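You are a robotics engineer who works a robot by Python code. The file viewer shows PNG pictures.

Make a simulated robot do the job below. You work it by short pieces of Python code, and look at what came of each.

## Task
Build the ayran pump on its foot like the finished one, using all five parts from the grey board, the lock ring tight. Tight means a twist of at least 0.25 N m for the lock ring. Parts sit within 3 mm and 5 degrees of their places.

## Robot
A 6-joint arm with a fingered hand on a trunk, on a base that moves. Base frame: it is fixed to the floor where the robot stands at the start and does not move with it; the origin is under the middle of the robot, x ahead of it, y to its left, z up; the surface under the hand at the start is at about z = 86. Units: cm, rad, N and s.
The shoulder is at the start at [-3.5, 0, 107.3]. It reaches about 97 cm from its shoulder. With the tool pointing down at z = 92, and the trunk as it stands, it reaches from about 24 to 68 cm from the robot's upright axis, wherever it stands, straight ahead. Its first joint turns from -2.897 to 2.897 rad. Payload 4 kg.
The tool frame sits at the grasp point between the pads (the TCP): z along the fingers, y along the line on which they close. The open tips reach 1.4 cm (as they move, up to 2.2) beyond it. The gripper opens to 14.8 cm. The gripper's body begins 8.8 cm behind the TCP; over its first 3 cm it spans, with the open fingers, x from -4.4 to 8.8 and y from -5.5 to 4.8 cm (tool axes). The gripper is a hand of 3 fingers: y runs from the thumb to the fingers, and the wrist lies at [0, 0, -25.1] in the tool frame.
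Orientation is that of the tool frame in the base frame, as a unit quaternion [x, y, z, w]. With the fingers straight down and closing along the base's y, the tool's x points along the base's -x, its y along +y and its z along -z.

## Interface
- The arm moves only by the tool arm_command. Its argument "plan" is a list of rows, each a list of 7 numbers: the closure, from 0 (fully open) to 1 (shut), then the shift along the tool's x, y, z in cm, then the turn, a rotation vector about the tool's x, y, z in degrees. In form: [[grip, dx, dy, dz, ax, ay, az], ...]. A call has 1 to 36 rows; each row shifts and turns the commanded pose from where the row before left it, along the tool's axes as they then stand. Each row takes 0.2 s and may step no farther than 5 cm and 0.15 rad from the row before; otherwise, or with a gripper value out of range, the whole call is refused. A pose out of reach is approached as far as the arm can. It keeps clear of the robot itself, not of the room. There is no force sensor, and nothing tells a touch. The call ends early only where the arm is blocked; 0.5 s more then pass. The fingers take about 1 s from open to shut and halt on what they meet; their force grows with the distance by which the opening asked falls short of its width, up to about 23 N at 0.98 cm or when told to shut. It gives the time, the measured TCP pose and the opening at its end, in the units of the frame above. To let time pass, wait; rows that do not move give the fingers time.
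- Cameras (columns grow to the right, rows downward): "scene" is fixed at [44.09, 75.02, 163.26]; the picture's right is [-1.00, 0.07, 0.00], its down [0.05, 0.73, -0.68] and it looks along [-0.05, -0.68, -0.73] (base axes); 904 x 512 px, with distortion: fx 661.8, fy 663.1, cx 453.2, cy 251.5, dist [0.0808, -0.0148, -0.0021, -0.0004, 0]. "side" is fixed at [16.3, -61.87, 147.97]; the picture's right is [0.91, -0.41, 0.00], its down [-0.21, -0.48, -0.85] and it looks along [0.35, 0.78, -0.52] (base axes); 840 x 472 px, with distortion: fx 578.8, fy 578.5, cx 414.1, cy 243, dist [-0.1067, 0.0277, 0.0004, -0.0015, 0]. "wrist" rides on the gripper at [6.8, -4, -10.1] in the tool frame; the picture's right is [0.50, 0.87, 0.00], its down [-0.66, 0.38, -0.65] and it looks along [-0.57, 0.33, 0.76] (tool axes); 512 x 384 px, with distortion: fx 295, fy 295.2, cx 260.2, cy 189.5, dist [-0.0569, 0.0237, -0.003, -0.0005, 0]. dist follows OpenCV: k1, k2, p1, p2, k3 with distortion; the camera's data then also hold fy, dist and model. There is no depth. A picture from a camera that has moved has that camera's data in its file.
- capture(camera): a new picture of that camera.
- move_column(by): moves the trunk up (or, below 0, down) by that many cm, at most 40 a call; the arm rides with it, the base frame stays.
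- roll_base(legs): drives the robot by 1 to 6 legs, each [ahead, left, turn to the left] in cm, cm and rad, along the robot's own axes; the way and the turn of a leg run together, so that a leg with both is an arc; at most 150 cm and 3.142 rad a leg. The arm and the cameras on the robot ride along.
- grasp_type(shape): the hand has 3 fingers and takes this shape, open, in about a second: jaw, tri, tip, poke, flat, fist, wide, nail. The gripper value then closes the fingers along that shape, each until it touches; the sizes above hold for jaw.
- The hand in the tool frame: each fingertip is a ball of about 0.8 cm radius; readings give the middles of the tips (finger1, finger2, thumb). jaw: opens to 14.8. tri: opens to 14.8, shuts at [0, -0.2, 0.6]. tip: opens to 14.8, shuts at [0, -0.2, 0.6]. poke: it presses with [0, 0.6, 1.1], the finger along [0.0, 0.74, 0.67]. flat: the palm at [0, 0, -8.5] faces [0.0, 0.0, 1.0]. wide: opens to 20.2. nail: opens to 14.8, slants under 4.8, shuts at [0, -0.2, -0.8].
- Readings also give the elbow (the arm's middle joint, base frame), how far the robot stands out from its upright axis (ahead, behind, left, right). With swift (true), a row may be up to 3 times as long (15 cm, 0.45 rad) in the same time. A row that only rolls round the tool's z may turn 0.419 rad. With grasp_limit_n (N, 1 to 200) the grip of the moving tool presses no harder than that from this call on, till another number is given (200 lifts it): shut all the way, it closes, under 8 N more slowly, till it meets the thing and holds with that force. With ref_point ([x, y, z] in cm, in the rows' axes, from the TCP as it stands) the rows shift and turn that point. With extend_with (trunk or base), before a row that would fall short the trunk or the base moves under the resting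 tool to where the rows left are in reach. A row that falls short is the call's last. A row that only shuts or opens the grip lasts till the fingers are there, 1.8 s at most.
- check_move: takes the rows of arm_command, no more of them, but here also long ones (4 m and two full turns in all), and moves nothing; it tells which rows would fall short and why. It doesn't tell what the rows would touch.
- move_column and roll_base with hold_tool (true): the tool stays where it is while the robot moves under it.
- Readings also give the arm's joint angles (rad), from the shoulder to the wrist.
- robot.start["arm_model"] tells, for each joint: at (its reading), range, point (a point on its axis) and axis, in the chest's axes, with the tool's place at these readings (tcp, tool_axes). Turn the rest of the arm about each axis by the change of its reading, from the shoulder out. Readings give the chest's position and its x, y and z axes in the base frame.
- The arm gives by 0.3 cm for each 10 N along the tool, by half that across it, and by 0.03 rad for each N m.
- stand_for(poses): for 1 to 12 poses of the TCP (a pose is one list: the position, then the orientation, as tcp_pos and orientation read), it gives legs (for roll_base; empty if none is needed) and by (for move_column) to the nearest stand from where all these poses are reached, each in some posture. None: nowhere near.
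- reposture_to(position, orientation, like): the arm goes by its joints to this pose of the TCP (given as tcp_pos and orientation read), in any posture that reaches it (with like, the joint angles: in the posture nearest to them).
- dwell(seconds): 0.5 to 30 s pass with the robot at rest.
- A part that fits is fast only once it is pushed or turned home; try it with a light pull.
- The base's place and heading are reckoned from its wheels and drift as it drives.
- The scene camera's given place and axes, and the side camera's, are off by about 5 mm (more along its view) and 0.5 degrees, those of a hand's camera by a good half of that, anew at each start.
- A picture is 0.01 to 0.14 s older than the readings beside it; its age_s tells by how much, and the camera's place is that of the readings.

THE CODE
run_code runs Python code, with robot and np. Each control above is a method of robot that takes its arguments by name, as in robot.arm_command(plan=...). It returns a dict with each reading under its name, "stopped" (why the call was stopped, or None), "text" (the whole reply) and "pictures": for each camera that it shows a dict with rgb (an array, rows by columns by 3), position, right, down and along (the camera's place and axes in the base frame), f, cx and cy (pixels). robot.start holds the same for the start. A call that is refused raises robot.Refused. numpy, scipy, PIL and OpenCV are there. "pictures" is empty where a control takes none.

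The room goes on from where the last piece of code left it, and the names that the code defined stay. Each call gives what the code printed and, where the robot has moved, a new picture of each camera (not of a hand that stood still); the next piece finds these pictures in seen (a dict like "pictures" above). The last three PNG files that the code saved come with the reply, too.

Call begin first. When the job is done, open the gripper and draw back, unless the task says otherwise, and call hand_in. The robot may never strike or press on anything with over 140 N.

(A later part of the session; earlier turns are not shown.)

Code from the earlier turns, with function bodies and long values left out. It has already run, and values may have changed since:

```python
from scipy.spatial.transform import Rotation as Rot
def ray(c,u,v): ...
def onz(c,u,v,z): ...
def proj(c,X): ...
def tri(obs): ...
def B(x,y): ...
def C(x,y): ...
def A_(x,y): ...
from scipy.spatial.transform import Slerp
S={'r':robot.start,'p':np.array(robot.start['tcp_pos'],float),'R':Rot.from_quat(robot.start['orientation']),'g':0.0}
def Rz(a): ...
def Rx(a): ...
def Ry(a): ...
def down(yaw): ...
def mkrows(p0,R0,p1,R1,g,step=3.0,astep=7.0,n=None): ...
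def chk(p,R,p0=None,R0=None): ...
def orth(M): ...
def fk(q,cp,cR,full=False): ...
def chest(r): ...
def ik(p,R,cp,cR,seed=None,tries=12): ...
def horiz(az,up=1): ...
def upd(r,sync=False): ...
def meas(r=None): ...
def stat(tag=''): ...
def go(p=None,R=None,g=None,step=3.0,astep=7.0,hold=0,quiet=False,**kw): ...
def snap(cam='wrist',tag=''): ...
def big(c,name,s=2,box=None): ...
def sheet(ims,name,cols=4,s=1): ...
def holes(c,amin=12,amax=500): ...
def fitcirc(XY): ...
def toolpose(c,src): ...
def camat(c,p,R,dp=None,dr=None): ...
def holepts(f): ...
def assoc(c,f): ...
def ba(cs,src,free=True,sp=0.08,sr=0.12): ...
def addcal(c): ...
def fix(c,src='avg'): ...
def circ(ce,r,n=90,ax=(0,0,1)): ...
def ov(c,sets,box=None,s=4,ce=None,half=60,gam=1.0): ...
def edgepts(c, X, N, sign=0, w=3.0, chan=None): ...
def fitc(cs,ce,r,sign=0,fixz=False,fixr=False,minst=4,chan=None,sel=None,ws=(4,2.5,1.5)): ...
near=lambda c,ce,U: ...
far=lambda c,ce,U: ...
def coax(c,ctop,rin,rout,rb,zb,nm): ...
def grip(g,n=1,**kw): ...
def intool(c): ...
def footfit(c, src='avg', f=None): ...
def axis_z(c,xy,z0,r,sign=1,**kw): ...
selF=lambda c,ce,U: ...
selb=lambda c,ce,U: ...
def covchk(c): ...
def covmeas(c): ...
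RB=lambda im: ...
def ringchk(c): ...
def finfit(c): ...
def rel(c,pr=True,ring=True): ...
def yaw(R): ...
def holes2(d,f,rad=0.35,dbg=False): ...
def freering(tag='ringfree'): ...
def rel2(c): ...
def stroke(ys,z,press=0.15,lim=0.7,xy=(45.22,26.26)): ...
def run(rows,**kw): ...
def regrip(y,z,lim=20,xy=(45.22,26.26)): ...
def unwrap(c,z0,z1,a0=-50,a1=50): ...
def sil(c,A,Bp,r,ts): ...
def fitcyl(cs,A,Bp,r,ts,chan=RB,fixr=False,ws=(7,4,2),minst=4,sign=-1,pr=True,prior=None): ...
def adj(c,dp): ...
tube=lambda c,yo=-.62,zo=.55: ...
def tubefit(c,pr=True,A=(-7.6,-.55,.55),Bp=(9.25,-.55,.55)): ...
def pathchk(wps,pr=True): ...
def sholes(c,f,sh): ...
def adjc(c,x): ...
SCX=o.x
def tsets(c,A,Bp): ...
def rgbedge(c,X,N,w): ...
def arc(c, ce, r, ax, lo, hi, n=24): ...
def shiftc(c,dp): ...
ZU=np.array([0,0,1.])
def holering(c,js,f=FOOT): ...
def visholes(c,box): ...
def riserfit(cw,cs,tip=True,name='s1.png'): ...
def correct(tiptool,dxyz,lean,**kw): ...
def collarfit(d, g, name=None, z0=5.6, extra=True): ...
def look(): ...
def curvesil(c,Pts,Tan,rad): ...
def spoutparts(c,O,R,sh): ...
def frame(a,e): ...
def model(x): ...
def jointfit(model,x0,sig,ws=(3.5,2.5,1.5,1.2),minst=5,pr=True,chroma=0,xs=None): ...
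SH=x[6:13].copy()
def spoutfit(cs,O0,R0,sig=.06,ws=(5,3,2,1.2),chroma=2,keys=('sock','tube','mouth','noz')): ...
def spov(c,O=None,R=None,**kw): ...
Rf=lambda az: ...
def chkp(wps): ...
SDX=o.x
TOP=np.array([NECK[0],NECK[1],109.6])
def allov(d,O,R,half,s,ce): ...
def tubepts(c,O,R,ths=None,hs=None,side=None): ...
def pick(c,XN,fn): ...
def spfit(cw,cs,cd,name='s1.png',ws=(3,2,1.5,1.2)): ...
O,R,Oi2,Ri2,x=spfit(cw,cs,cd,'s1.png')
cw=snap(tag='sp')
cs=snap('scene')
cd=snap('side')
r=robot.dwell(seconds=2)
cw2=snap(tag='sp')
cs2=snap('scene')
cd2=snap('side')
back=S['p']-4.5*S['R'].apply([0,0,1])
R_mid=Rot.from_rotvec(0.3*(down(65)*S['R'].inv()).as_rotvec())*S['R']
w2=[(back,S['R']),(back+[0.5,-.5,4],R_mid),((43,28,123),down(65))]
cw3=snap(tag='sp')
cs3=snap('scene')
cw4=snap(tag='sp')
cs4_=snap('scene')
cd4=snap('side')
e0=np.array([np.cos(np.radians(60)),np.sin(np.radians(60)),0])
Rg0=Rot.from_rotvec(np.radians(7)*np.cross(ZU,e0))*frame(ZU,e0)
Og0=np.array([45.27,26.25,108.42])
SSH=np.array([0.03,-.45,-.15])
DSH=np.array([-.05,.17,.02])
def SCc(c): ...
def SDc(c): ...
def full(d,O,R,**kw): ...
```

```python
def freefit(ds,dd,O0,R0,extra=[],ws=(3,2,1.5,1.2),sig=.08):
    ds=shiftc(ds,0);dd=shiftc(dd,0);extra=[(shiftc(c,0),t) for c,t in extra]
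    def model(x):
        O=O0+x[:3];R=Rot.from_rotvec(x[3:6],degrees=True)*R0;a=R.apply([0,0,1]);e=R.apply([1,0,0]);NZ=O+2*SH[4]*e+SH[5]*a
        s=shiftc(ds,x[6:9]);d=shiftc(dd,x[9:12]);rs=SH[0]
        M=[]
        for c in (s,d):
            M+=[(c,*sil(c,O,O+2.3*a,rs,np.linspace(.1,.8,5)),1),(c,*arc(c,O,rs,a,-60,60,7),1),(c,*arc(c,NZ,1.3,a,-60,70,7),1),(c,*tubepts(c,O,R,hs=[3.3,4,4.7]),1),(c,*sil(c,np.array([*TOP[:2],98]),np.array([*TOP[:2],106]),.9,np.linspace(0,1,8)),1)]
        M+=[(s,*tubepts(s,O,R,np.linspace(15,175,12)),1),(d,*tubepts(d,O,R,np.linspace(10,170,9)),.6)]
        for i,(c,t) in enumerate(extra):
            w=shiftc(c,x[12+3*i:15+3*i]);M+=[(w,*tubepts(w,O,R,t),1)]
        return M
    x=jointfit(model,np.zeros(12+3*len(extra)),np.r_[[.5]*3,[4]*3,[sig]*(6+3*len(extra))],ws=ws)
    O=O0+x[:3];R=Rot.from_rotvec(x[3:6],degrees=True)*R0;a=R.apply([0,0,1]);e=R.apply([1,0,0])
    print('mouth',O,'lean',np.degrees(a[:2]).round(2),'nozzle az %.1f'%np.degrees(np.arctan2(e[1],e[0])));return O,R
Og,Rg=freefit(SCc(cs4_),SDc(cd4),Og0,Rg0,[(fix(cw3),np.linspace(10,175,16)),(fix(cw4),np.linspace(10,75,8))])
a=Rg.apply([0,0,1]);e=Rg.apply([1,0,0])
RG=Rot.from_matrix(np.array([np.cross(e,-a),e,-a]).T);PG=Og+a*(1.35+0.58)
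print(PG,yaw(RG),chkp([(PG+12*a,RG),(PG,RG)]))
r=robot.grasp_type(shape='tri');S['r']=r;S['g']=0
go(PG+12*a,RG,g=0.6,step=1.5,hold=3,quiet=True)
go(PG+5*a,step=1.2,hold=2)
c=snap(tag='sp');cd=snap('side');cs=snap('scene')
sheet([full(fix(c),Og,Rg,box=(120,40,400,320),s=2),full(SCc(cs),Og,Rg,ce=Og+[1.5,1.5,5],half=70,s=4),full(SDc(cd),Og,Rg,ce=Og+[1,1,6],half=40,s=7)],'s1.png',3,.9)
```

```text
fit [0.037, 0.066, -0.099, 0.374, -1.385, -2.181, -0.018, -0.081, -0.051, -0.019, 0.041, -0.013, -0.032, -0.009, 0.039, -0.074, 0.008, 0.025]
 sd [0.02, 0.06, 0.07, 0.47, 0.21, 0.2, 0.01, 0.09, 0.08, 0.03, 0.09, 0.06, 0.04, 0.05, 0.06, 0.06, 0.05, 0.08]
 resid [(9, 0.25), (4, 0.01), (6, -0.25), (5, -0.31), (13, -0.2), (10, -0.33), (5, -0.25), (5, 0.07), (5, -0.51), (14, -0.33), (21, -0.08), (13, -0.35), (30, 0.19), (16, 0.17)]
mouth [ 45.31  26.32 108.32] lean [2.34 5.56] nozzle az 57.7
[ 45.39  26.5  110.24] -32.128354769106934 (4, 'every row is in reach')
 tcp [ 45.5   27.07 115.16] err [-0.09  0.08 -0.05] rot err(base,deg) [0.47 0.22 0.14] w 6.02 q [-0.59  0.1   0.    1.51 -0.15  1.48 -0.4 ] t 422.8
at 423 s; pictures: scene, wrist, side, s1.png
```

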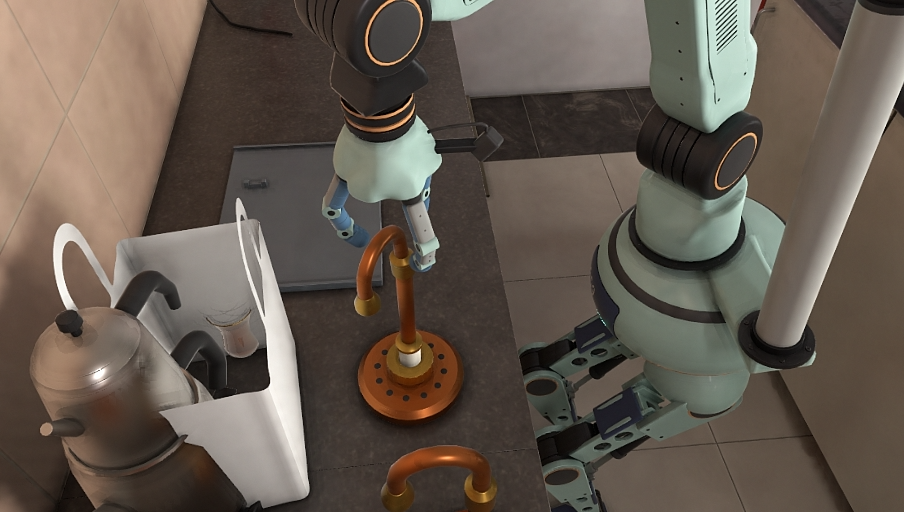

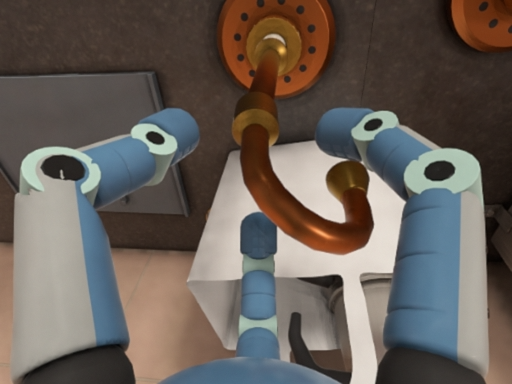

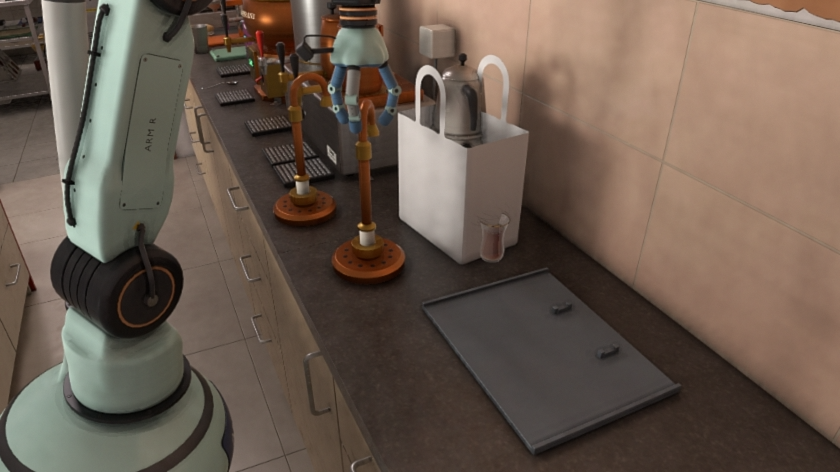

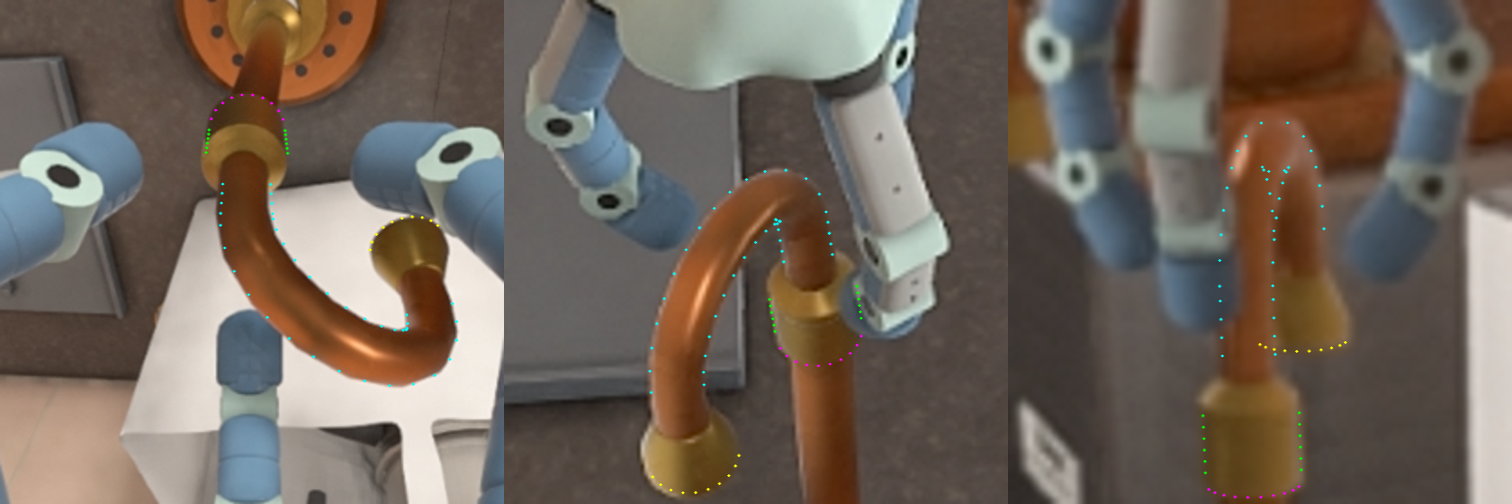

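```python
PGc=PG+[0.08,-0.06,0.05]
go(PGc+1.5*a,step=1,hold=1,quiet=True)
go(PGc,g=0.66,step=.4,hold=2)
c=snap(tag='sp');cd=snap('side');cs=snap('scene')
t=intool(c);pt,Rt=toolpose(c,'avg');print('mouth in tool (pred)',Rt.inv().apply(Og-pt))
b=fitc([t],[0,0,1.93],1.31,sign=0,fixr=True,fixz=True,chan=lambda im:im[...,1],sel=lambda c,ce,U:(U@[.866,-.5,0])>0.2)
sheet([full(fix(c),Og,Rg,box=(120,70,400,350),s=2),full(SCc(cs),Og,Rg,ce=Og+[1.5,1.5,5],half=70,s=4),full(SDc(cd),Og,Rg,ce=Og+[1,1,6],half=40,s=7)],'s1.png',3,.9)
```

```text
tcp [ 45.33  26.42 110.33] err [-0.14 -0.02  0.04] rot err(base,deg) [0.36 0.26 0.25] w 4.99 q [-0.57  0.11  0.    1.64 -0.15  1.34 -0.4 ] t 425.2
mouth in tool (pred) [-0.04  0.09  2.  ]
circle [0.1, -0.107, 1.93, 1.31] n 32 med 0.14
at 425 s; pictures: scene, wrist, side, s1.png
```

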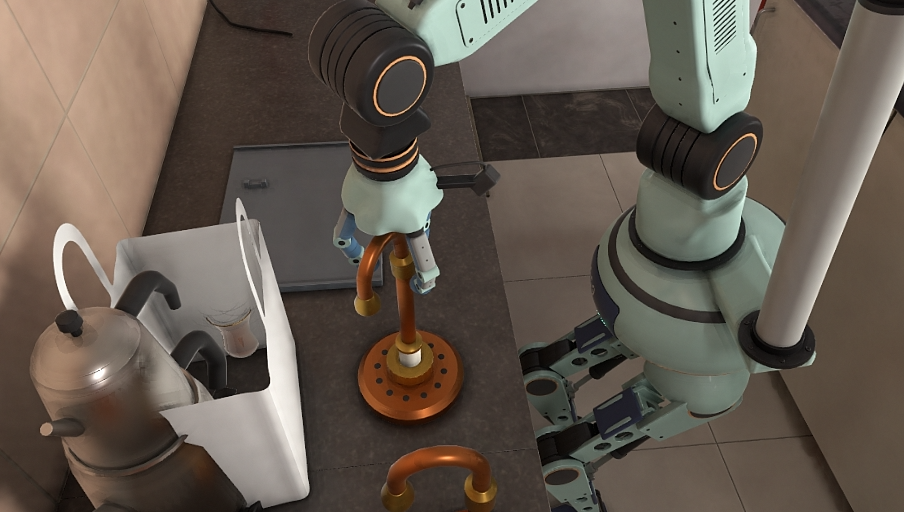

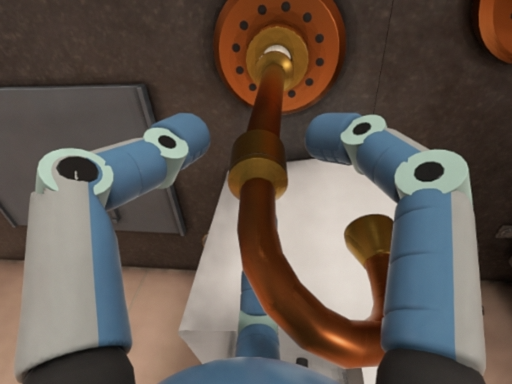

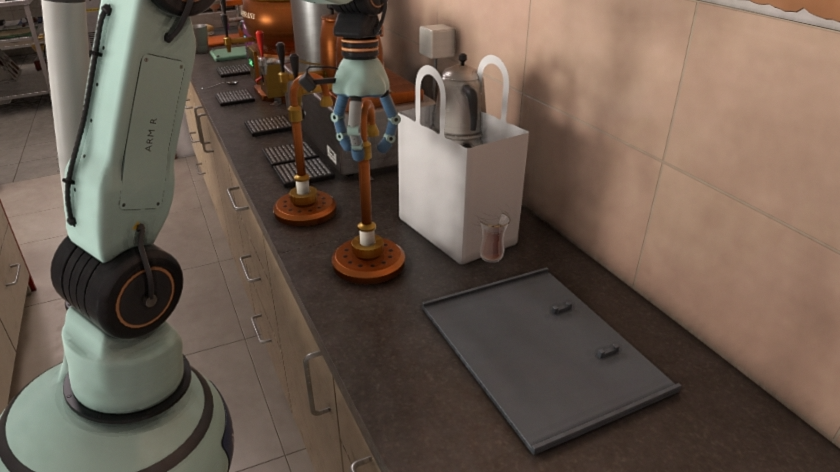

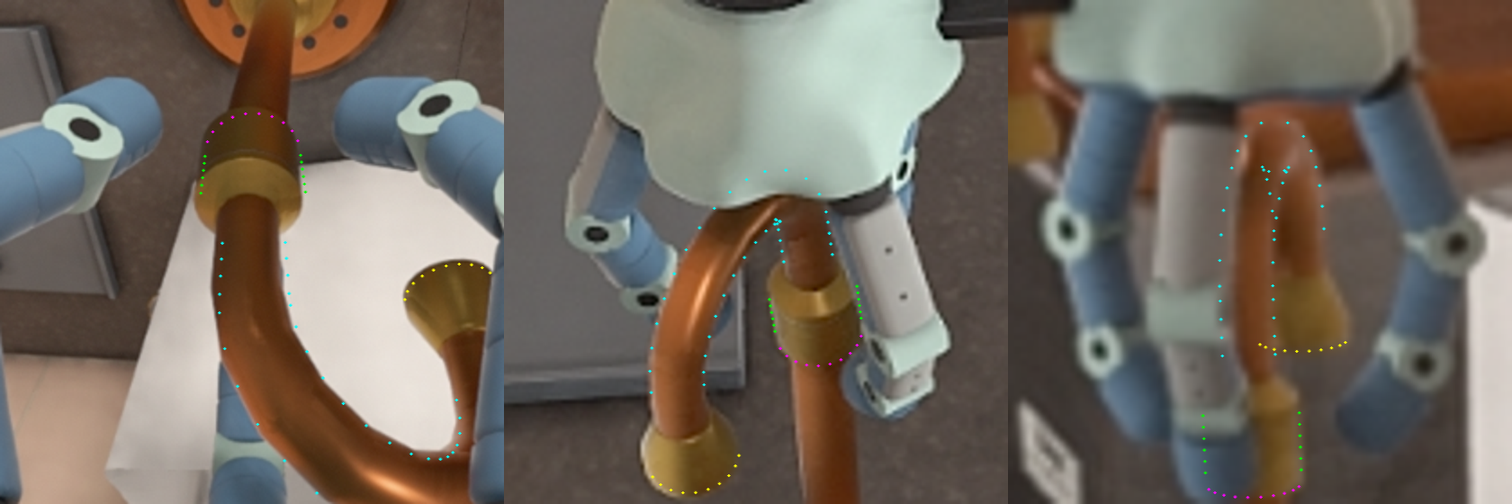

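```python
go(S['p']+S['R'].apply([0.03,-0.05,0]),hold=1,quiet=True)
grip(0.76,2);grip(1.0,2,grasp_limit_n=7);grip(1.0,1,grasp_limit_n=14)
c1=snap(tag='sp')
piv=np.array([0,0,1.3]);pv=S['p']+S['R'].apply(piv);print(pv)
Rn=down(-32.1)
for t_ in np.linspace(0,1,6)[1:]:
    Ri_=Slerp([0,1],Rot.concatenate([RG,Rn]))(t_);go(pv-Ri_.apply(piv),Ri_,quiet=True)
go(hold=1)
c2=snap(tag='sp');cd=snap('side');cs=snap('scene');print(S['r']['fingertips'])
OT2=np.array([0,0,1.95]);RT2=Rot.from_matrix(np.array([[0,1,0],np.cross([0,0,-1],[0,1,0]),[0,0,-1]]).T)
def heldfit(c,O0=OT2,R0=RT2):
    t=shiftc(intool(c),0)
    def model(x):
        O=O0+x[:3];R=Rot.from_rotvec(x[3:6],degrees=True)*R0;a=R.apply([0,0,1]);e=R.apply([1,0,0]);NZ=O+2*SH[4]*e+SH[5]*a
        X,N=arc(t,NZ,1.3,a,-80,80,14);k=proj(t,arc(t,O0+R0.apply([2*SH[4],0,SH[5]]),1.3,R0.apply([0,0,1]),-80,80,14)[0])[:,0]<366
        return [(t,*tubepts(t,O,R,hs=[4.0,4.4,4.8]),1),(t,*tubepts(t,O,R,np.linspace(5,55,7)),1),(t,*arc(t,O,1.31,a,-40,40,8),1),(t,X[k],N[k],1)]
    x=jointfit(model,np.zeros(6),np.r_[.1,.1,.3,2,2,3],ws=(4,3,2,1.5),pr=False);O=O0+x[:3];R=Rot.from_rotvec(x[3:6],degrees=True)*R0
    pt,Rt=toolpose(c,'avg');Rw=Rt*R;a=Rw.apply([0,0,1]);e=Rw.apply([1,0,0])
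    print('in tool',x.round(2),'| mouth',pt+Rt.apply(O),'lean',np.degrees(a[:2]).round(2),'az %.1f'%np.degrees(np.arctan2(e[1],e[0])))
    return ov(t,[m[1] for m in model(x)],box=(140,90,420,370),s=2,gam=.8)
sheet([heldfit(c1),heldfit(c2),ov(SDc(cd),[],ce=Og+[1,1,4],half=40,s=7)],'s1.png',3,.9)
```

```text
g 0.76 w 3.47 [[2.28, 1.27, 0.54], [-2.19, 1.3, 0.59], [-0.04, -2.61, 0.58]]
g 1.0 w 2.13 [[1.72, 1.01, 0.58], [-1.64, 0.99, 0.6], [-0.05, -1.93, 0.63]]
g 1.0 w 2.21 [[1.61, 1.06, 0.56], [-1.59, 0.86, 0.46], [-0.03, -1.79, 0.53]]
[ 45.36  26.29 109.  ]
 tcp [ 45.24  26.37 110.34] err [-0.12  0.08  0.04] rot err(base,deg) [-0.13  0.39  0.16] w 2.18 q [-0.54  0.05  0.    1.71 -0.09  1.24 -0.45] t 432.3
[[1.62, 1.01, 0.62], [-1.72, 0.88, 0.63], [-0.03, -1.79, 0.53]]
in tool [ 0.05 -0.03  0.01 -0.16 -0.89 -0.47] | mouth [ 45.21  26.23 108.32] lean [1.74 5.57] az 58.4
in tool [-0.01 -0.03  0.14  1.84  1.89 -3.87] | mouth [ 45.19  26.34 108.17] lean [2.94 0.77] az 62.0
at 432 s; pictures: scene, wrist, side, s1.png
```

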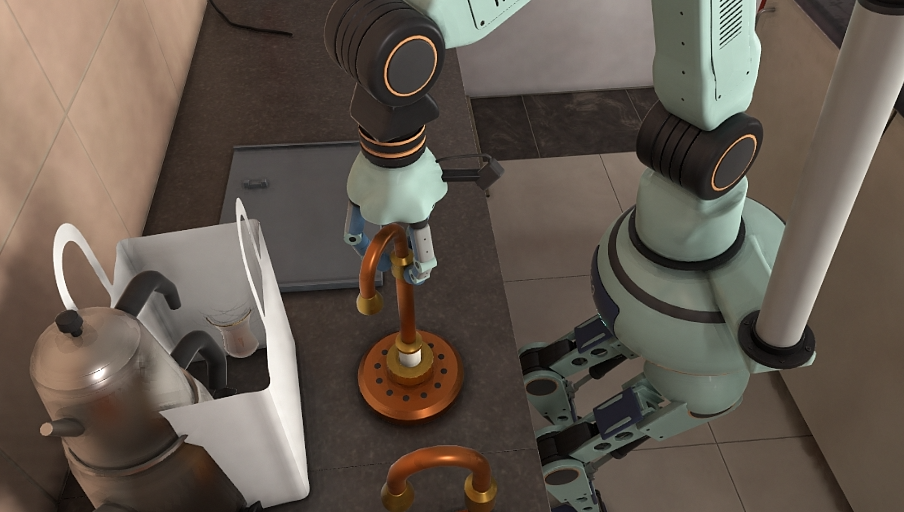

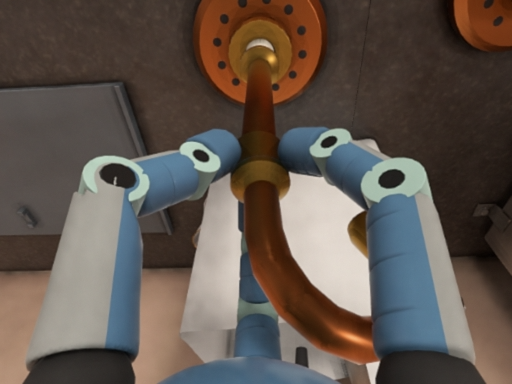

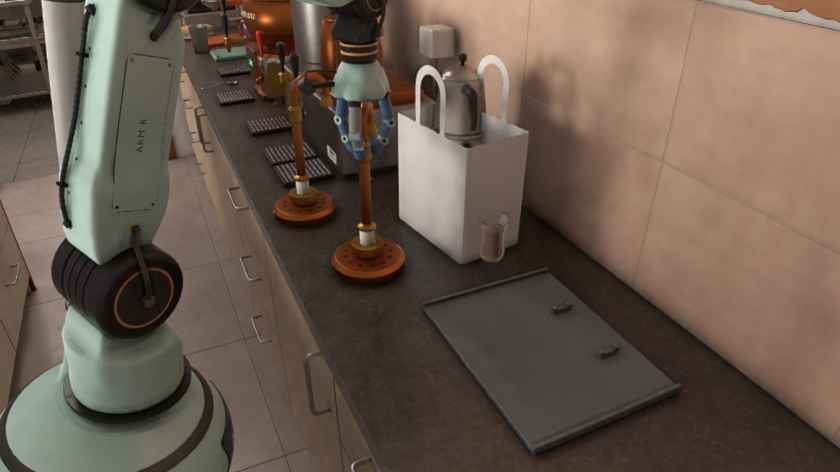

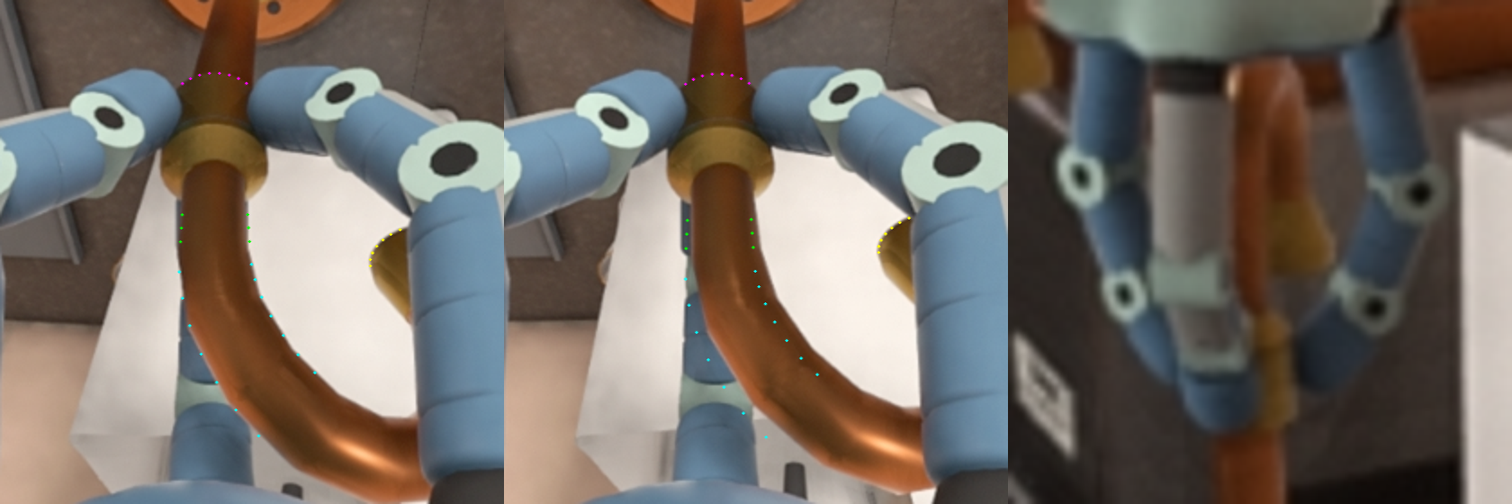

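```python
import inspect
print(S['p'],S['g'],yaw(S['R']))
print(SH if not hasattr(SH,'shape') else SH.shape)
print(Og,Rg,OT2,RT2)
```

```text
[ 45.36  26.29 110.3 ] 1.0 -32.09999999999999
(7,)
[ 45.31  26.32 108.32] Rotation.from_matrix(array([[ 0.53, -0.85,  0.04],
                            [ 0.84,  0.53,  0.1 ],
                            [-0.1 , -0.02,  0.99]])) [0.   0.   1.95] Rotation.from_matrix(array([[ 0.,  1.,  0.],
                            [ 1.,  0.,  0.],
                            [ 0.,  0., -1.]]))
at 432 s; pictures: none, as the robot has not moved
```

```python
cs=snap('scene');cd=snap('side');cw=snap('wrist')
print(SH)
sheet([ov(SCc(cs),[],ce=np.array([[45.3,26.4,111]]),half=90,s=4,gam=.8),ov(SDc(cd),[],ce=np.array([[45.3,26.4,111]]),half=60,s=6,gam=.8)],'a.png',2)
sheet([cw],'b.png',1,2)
sheet([cs],'c.png',1,1.5)
stat()
```

```text
[1.31 2.3  0.71 5.21 3.28 2.3  1.3 ]
 tcp [ 45.24  26.37 110.34] err [-0.12  0.08  0.04] rot err(base,deg) [-0.13  0.39  0.16] w 2.18 q [-0.54  0.05  0.    1.71 -0.09  1.24 -0.45] t 432.3
at 432 s; pictures: a.png, b.png, c.png
```

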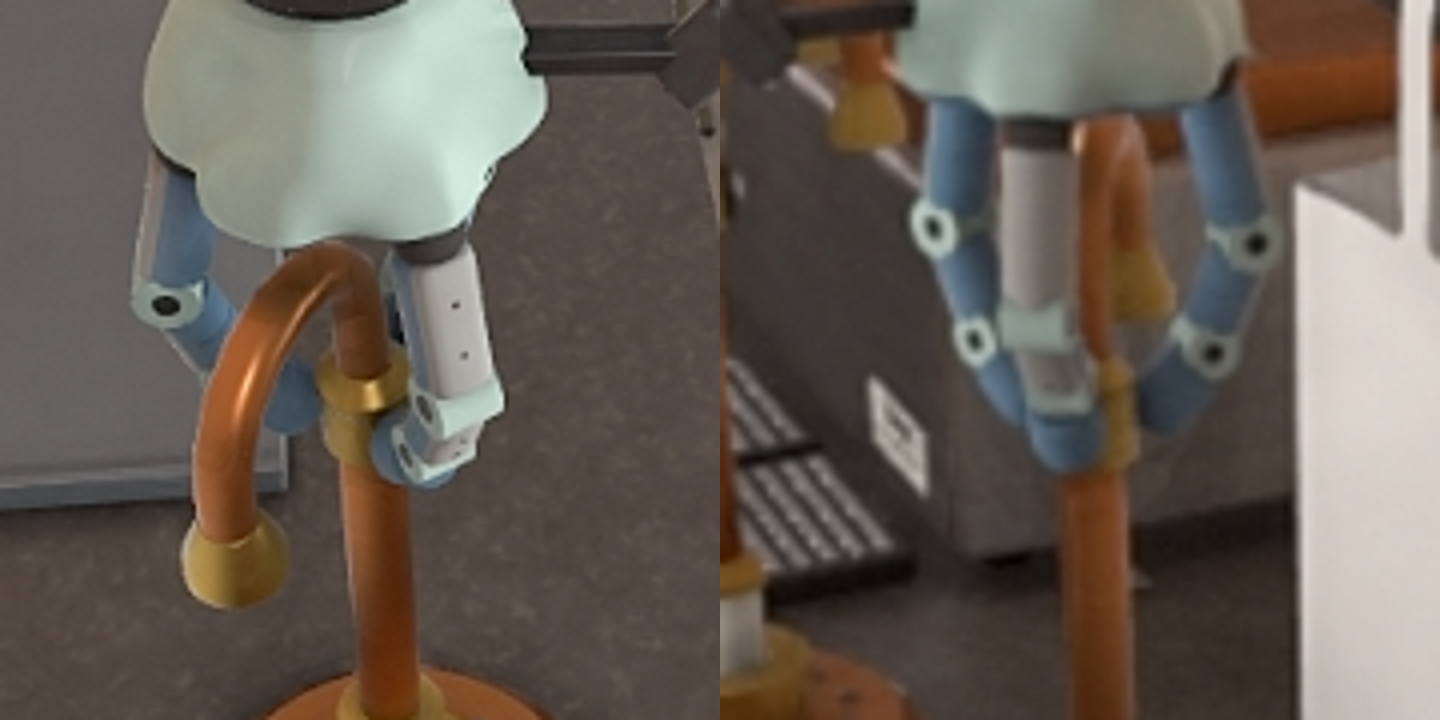

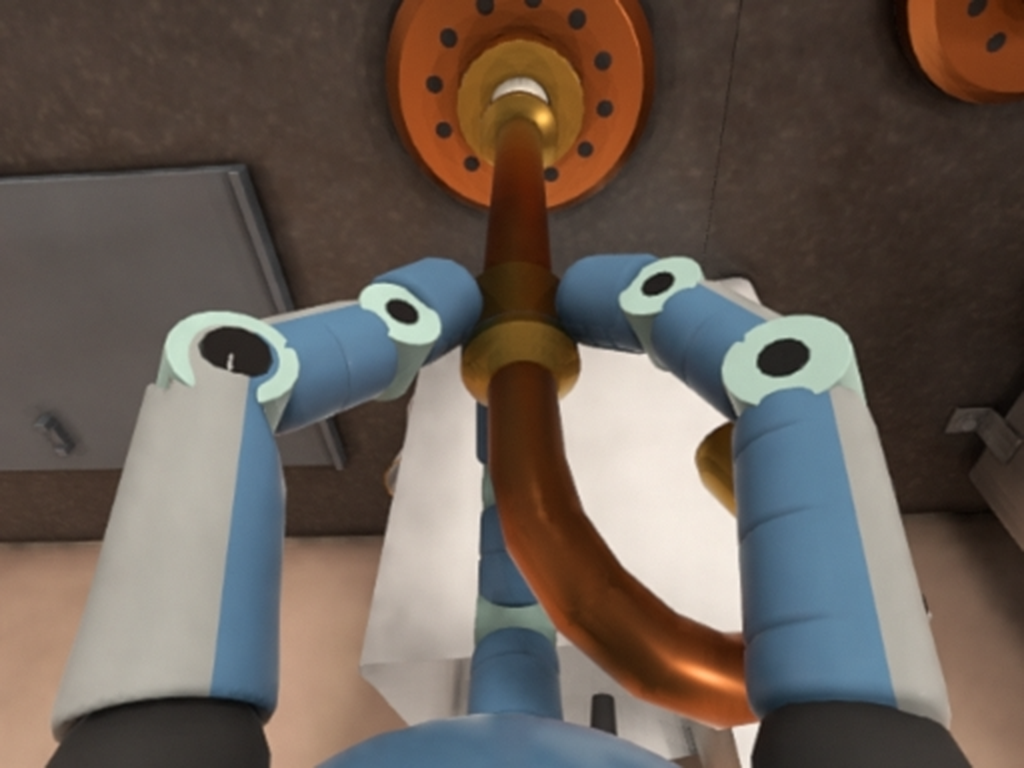

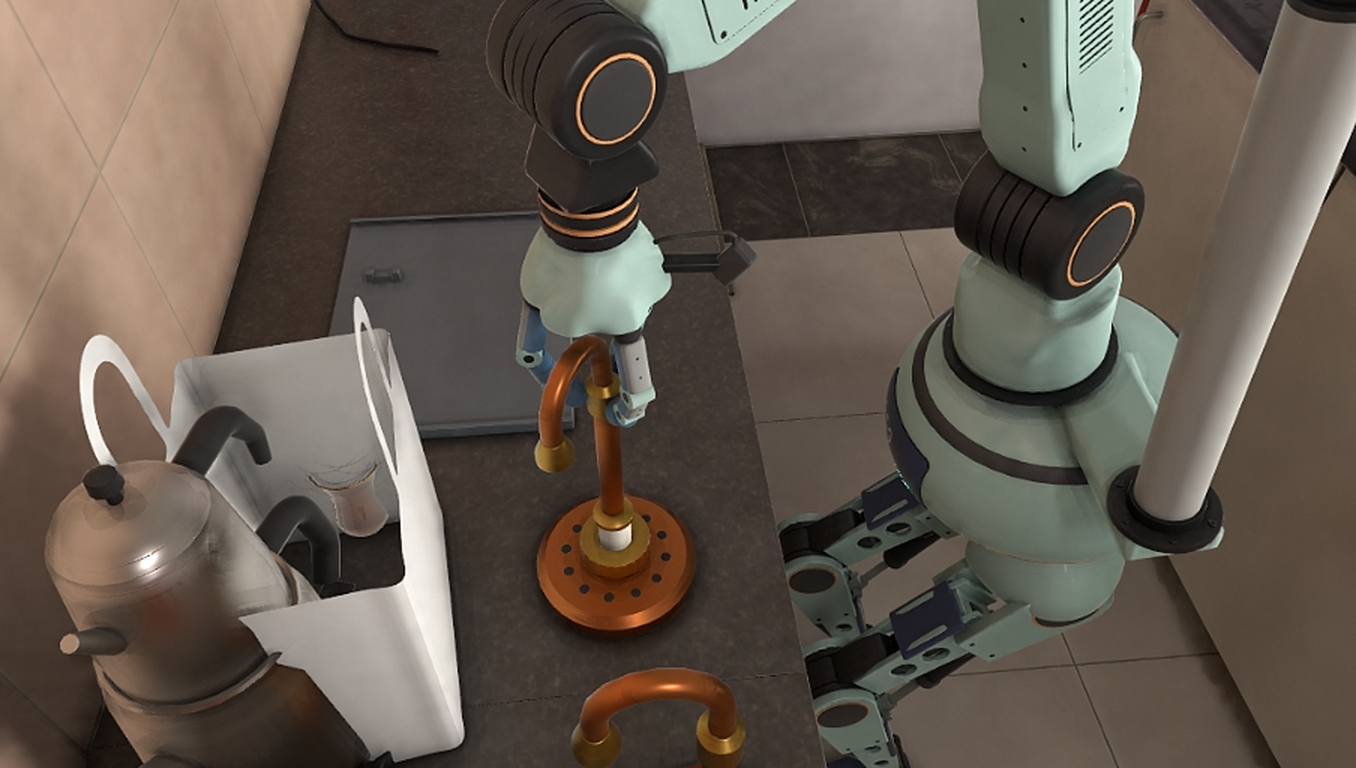

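```python
az=np.radians(58);Ru=frame([0,0,1],[np.cos(az),np.sin(az),0]);Ou=np.array([45.32,26.34,108.3])
ce=np.array([[47,29,112]])
ims=[]
for O,R in ((Ou,Ru),(Og,Rg)):
    ims+=[full(SCc(cs),O,R,ce=ce,half=65,s=4),full(SDc(cd),O,R,ce=ce,half=52,s=5),full(fix(cw),O,R,box=(160,110,420,370),s=2)]
sheet(ims,'a.png',3)
```

```text
at 432 s; pictures: a.png
```

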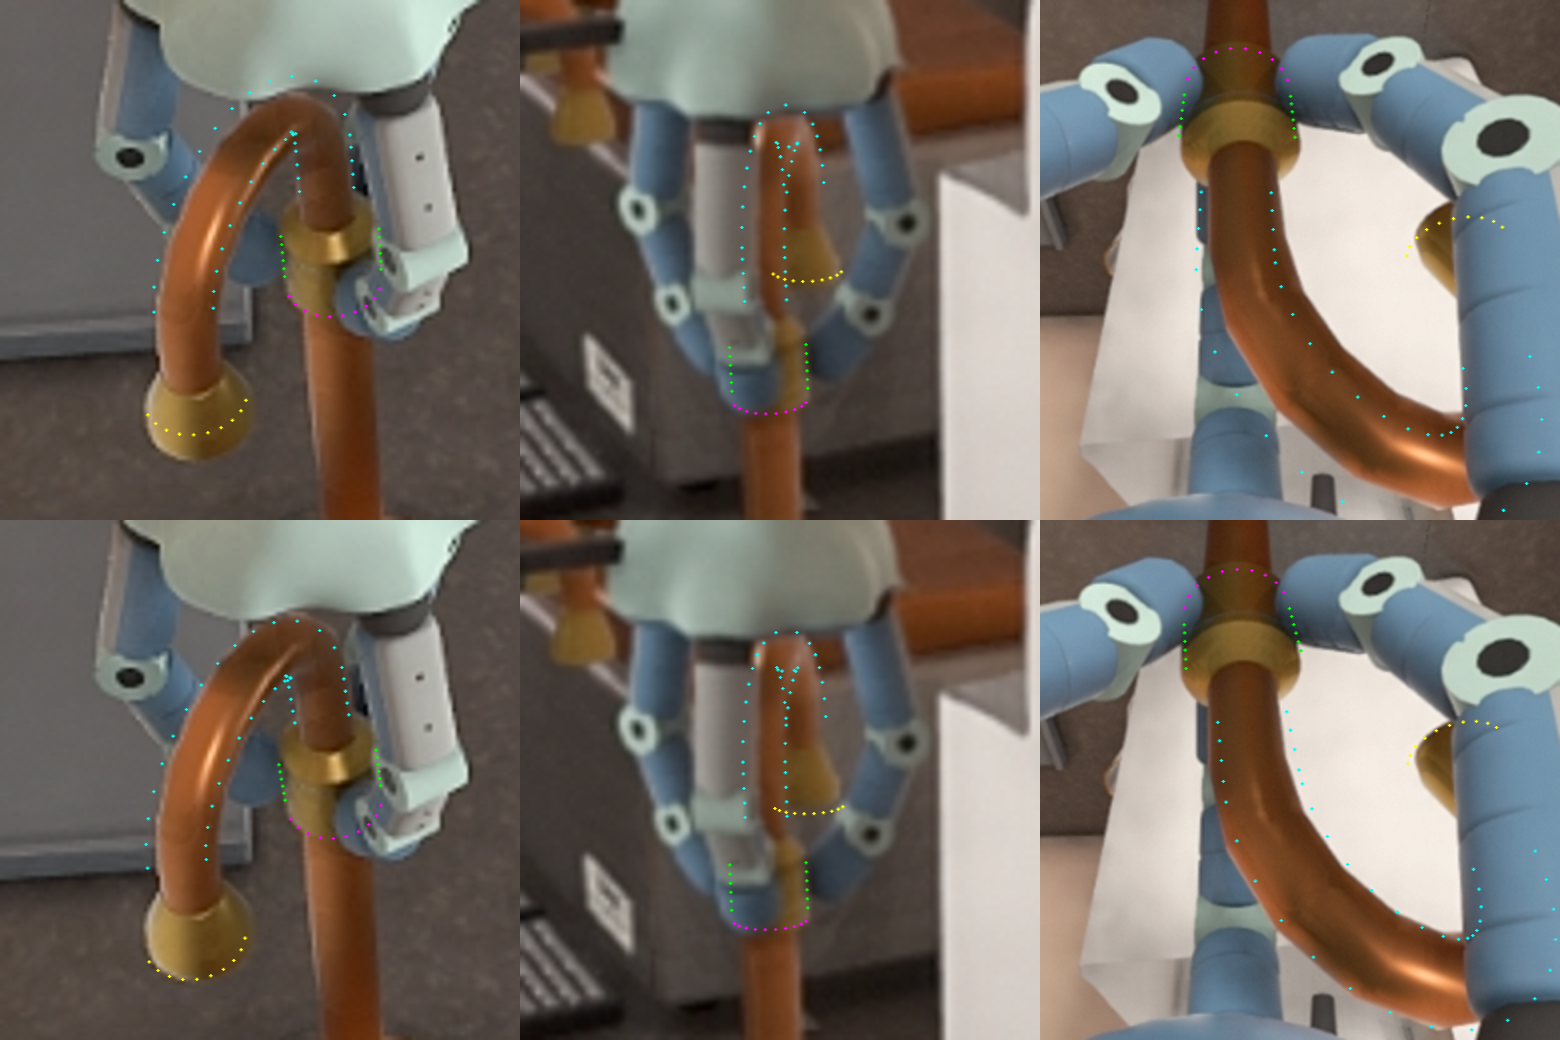

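```python
def gripfit(cs,cd,cw,O0,R0,ws=(4,3,2,1.5,1.2),show=True,scene_t=np.linspace(25,175,12),side=True,side_t=None):
    ds=shiftc(SCc(cs),0);dd=shiftc(SDc(cd),0);dw=shiftc(fix(cw),0)
    def model(x):
        O=O0+x[:3];R=Rot.from_rotvec(x[3:6],degrees=True)*R0;a=R.apply([0,0,1]);e=R.apply([1,0,0]);NZ=O+2*SH[4]*e+SH[5]*a
        s=shiftc(ds,x[6:9]);d=shiftc(dd,x[9:12]);w=shiftc(dw,x[12:15])
        M=[(s,*tubepts(s,O,R,scene_t),1),(s,*arc(s,NZ,1.3,a,-70,70,9),1)]
        if side: M+=[(d,*arc(d,NZ,1.3,a,-20,70,6),1)]
        if side_t is not None: M+=[(d,*tubepts(d,O,R,side_t),.7)]
        for c in (s,d): M+=[(c,*sil(c,np.array([*TOP[:2],98]),np.array([*TOP[:2],105]),.9,np.linspace(0,1,8)),1)]
        M+=[(w,*tubepts(w,O,R,hs=[4.0,4.4,4.8]),.6),(w,*tubepts(w,O,R,np.linspace(5,55,7)),.6),(w,*arc(w,O,1.31,a,-40,40,8),.6),(w,*sil(w,np.array([*TOP[:2],104]),np.array([*TOP[:2],107.3]),.9,np.linspace(0,1,5)),.6)]
        return M
    x=jointfit(model,np.zeros(15),np.r_[.15,.15,.4,4,4,4,[.08]*9],ws=ws)
    O=O0+x[:3];R=Rot.from_rotvec(x[3:6],degrees=True)*R0;a=R.apply([0,0,1]);e=R.apply([1,0,0])
    print('mouth',O,'lean',np.degrees(a[:2]).round(2),'nozzle az %.1f'%np.degrees(np.arctan2(e[1],e[0])))
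    if show:
        ce=(O+3*e+4*a)[None]
        sheet([full(shiftc(ds,x[6:9]),O,R,ce=ce,half=65,s=4),full(shiftc(dd,x[9:12]),O,R,ce=ce,half=52,s=5),full(shiftc(dw,x[12:15]),O,R,box=(160,110,420,370),s=2)],'a.png',3)
    return O,R
O1,R1=gripfit(cs,cd,cw,Og,Rot.from_rotvec([1,-1,2],degrees=True)*Rg)
```

```text
fit [0.146, 0.038, -0.176, 1.882, 0.035, 0.878, -0.013, -0.062, 0.017, -0.043, 0.008, -0.038, 0.213, 0.006, 0.026]
 sd [0.05, 0.03, 0.07, 0.32, 0.26, 0.42, 0.01, 0.07, 0.07, 0.03, 0.08, 0.07, 0.06, 0.01, 0.06]
 resid [(17, -0.1), (9, 0.03), (4, -0.03), (13, -0.06), (13, -0.28), (6, 0.53), (12, 0.07), (7, -0.15), (8, -0.08)]
mouth [ 45.45  26.35 108.15] lean [1.14 2.77] nozzle az 60.6
at 432 s; pictures: a.png
```

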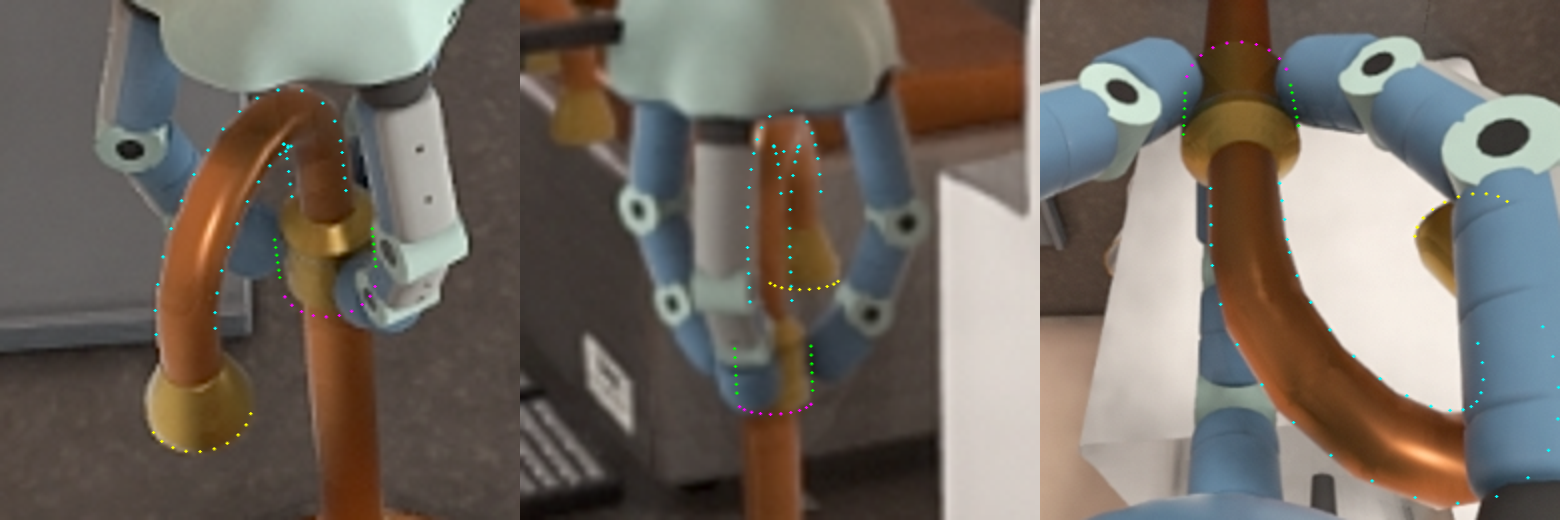

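```python
go(S['p'],down(-66),astep=5,hold=1)
cs=snap('scene');cd=snap('side');cw=snap('wrist')
Rz=Rot.from_rotvec([0,0,-33.9],degrees=True)
O2,R2=gripfit(cs,cd,cw,np.array([45.33,26.35,108.15]),Rz*R1)
```

```text
tcp [ 45.31  26.38 110.32] err [-0.05  0.09  0.02] rot err(base,deg) [0.15 0.45 0.24] w 2.18 q [-0.53  0.05  0.    1.71 -0.09  1.24  0.13] t 434.3
fit [0.103, -0.042, 0.083, 0.525, 0.063, 2.646, -0.036, -0.064, -0.025, -0.039, 0.027, 0.02, 0.105, -0.07, 0.001]
 sd [0.04, 0.04, 0.07, 0.26, 0.34, 0.52, 0.01, 0.08, 0.07, 0.03, 0.08, 0.08, 0.04, 0.04, 0.06]
 resid [(18, 0.06), (9, -0.08), (3, 0.11), (13, -0.24), (13, -0.3), (6, -0.02), (12, 0.07), (7, -0.07), (8, 0.02)]
mouth [ 45.43  26.31 108.23] lean [2.49 1.25] nozzle az 29.4
at 434 s; pictures: scene, wrist, side, a.png
```

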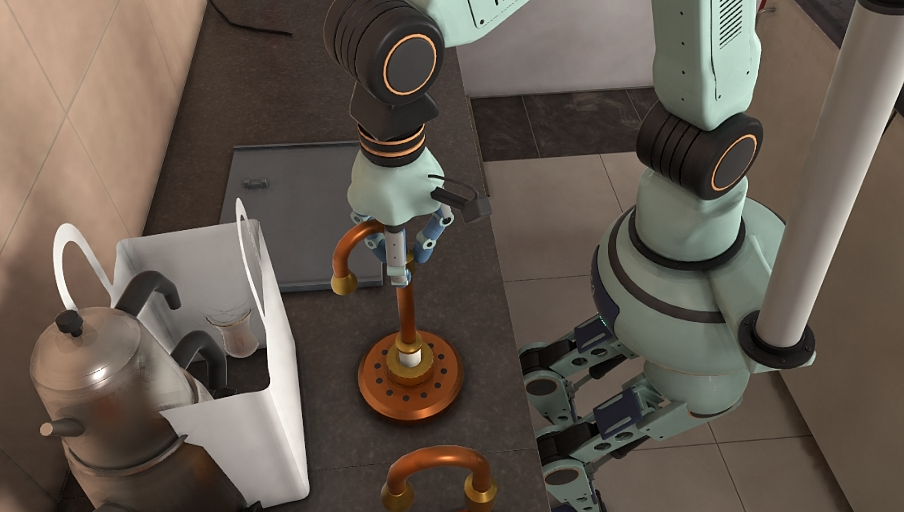

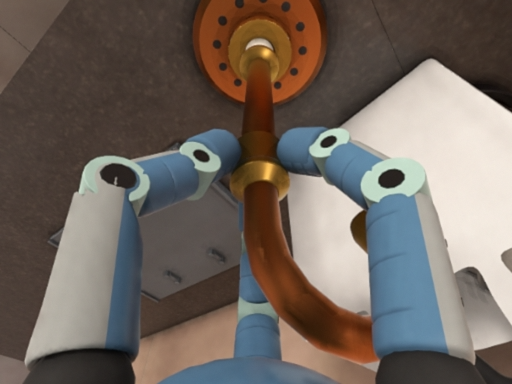

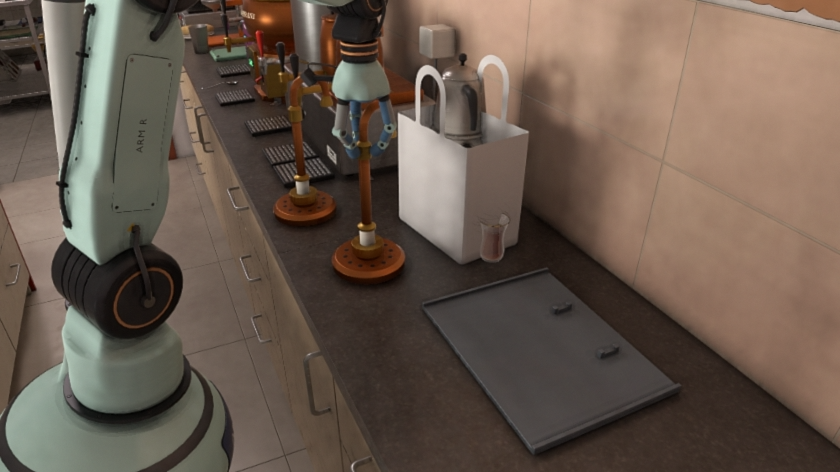

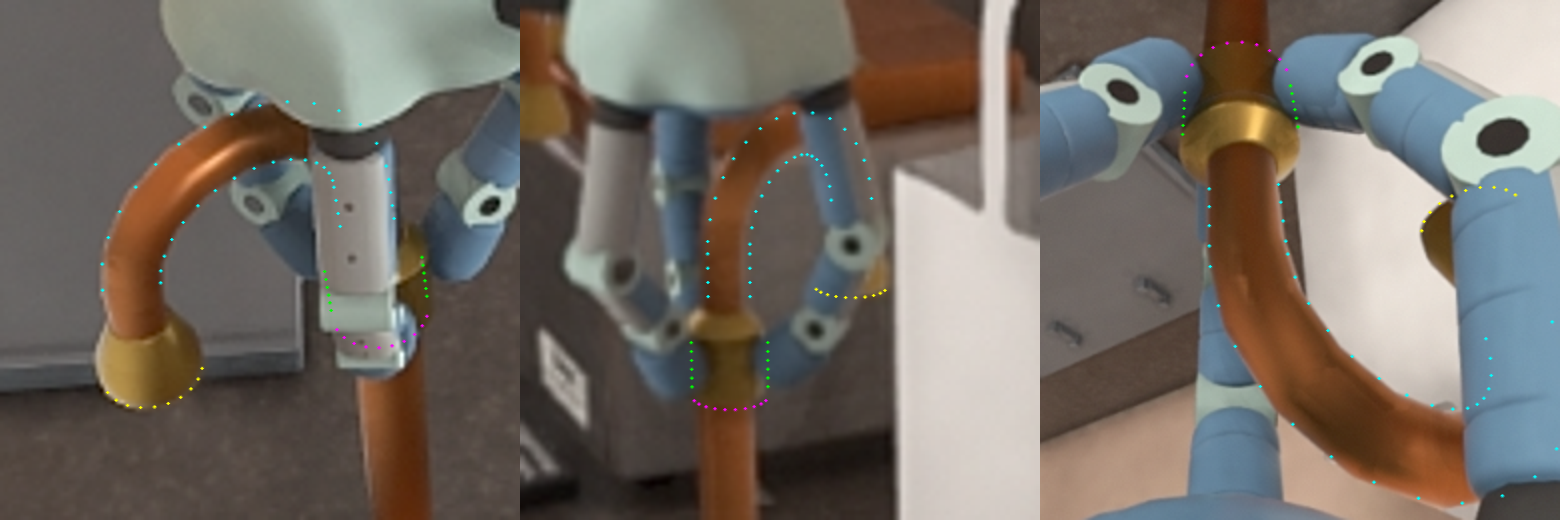

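```python
go(S['p'],down(-103),astep=5,hold=1)
cs=snap('scene');cd=snap('side');cw=snap('wrist')
Rz=Rot.from_rotvec([0,0,-37],degrees=True)
O3,R3=gripfit(cs,cd,cw,np.array([45.33,26.35,108.2]),Rz*R2,scene_t=np.linspace(85,175,9),side=False)
```

```text
Traceback (most recent call last):
  File "code97", line 1, in <module>
    go(S['p'],down(-103),astep=5,hold=1)
              ~~~~^^^^^^
  File "code4", line 8, in down
    def down(yaw): return Rz(yaw)*RD
                          ~~^^^^^
TypeError: 'scipy.spatial.transform._rotation.Rotation' object is not callable
at 434 s; pictures: none, as the robot has not moved
```

```python
def Rz(a): return Rot.from_rotvec([0,0,a],degrees=True)
print(yaw(down(-66)),(down(-66)*S['R'].inv()).magnitude())
assert (down(-66)*S['R'].inv()).magnitude()<1e-3
go(S['p'],down(-103),astep=5,hold=1)
cs=snap('scene');cd=snap('side');cw=snap('wrist')
O3,R3=gripfit(cs,cd,cw,np.array([45.33,26.35,108.2]),Rz(-37)*R2,scene_t=np.linspace(85,175,9),side=False)
```

```text
-66.0 3.3306690738754696e-16
 tcp [ 45.3   26.42 110.23] err [-0.06  0.13 -0.07] rot err(base,deg) [-0.07  0.09  0.25] w 2.13 q [-0.54  0.05  0.    1.71 -0.09  1.24  0.78] t 436.2
fit [0.012, -0.236, 0.035, -0.643, 0.139, 1.761, -0.038, -0.013, -0.027, -0.04, 0.02, 0.0, 0.025, -0.238, 0.029]
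 sd [0.03, 0.07, 0.1, 0.36, 0.27, 0.7, 0.01, 0.07, 0.07, 0.04, 0.08, 0.08, 0.02, 0.07, 0.08]
 resid [(14, 0.29), (9, -0.02), (13, -0.23), (13, -0.3), (6, -0.33), (11, 0.1), (7, 0.04), (9, -0.24)]
mouth [ 45.34  26.11 108.24] lean [2.88 0.23] nozzle az -5.9
at 436 s; pictures: scene, wrist, side, a.png
```

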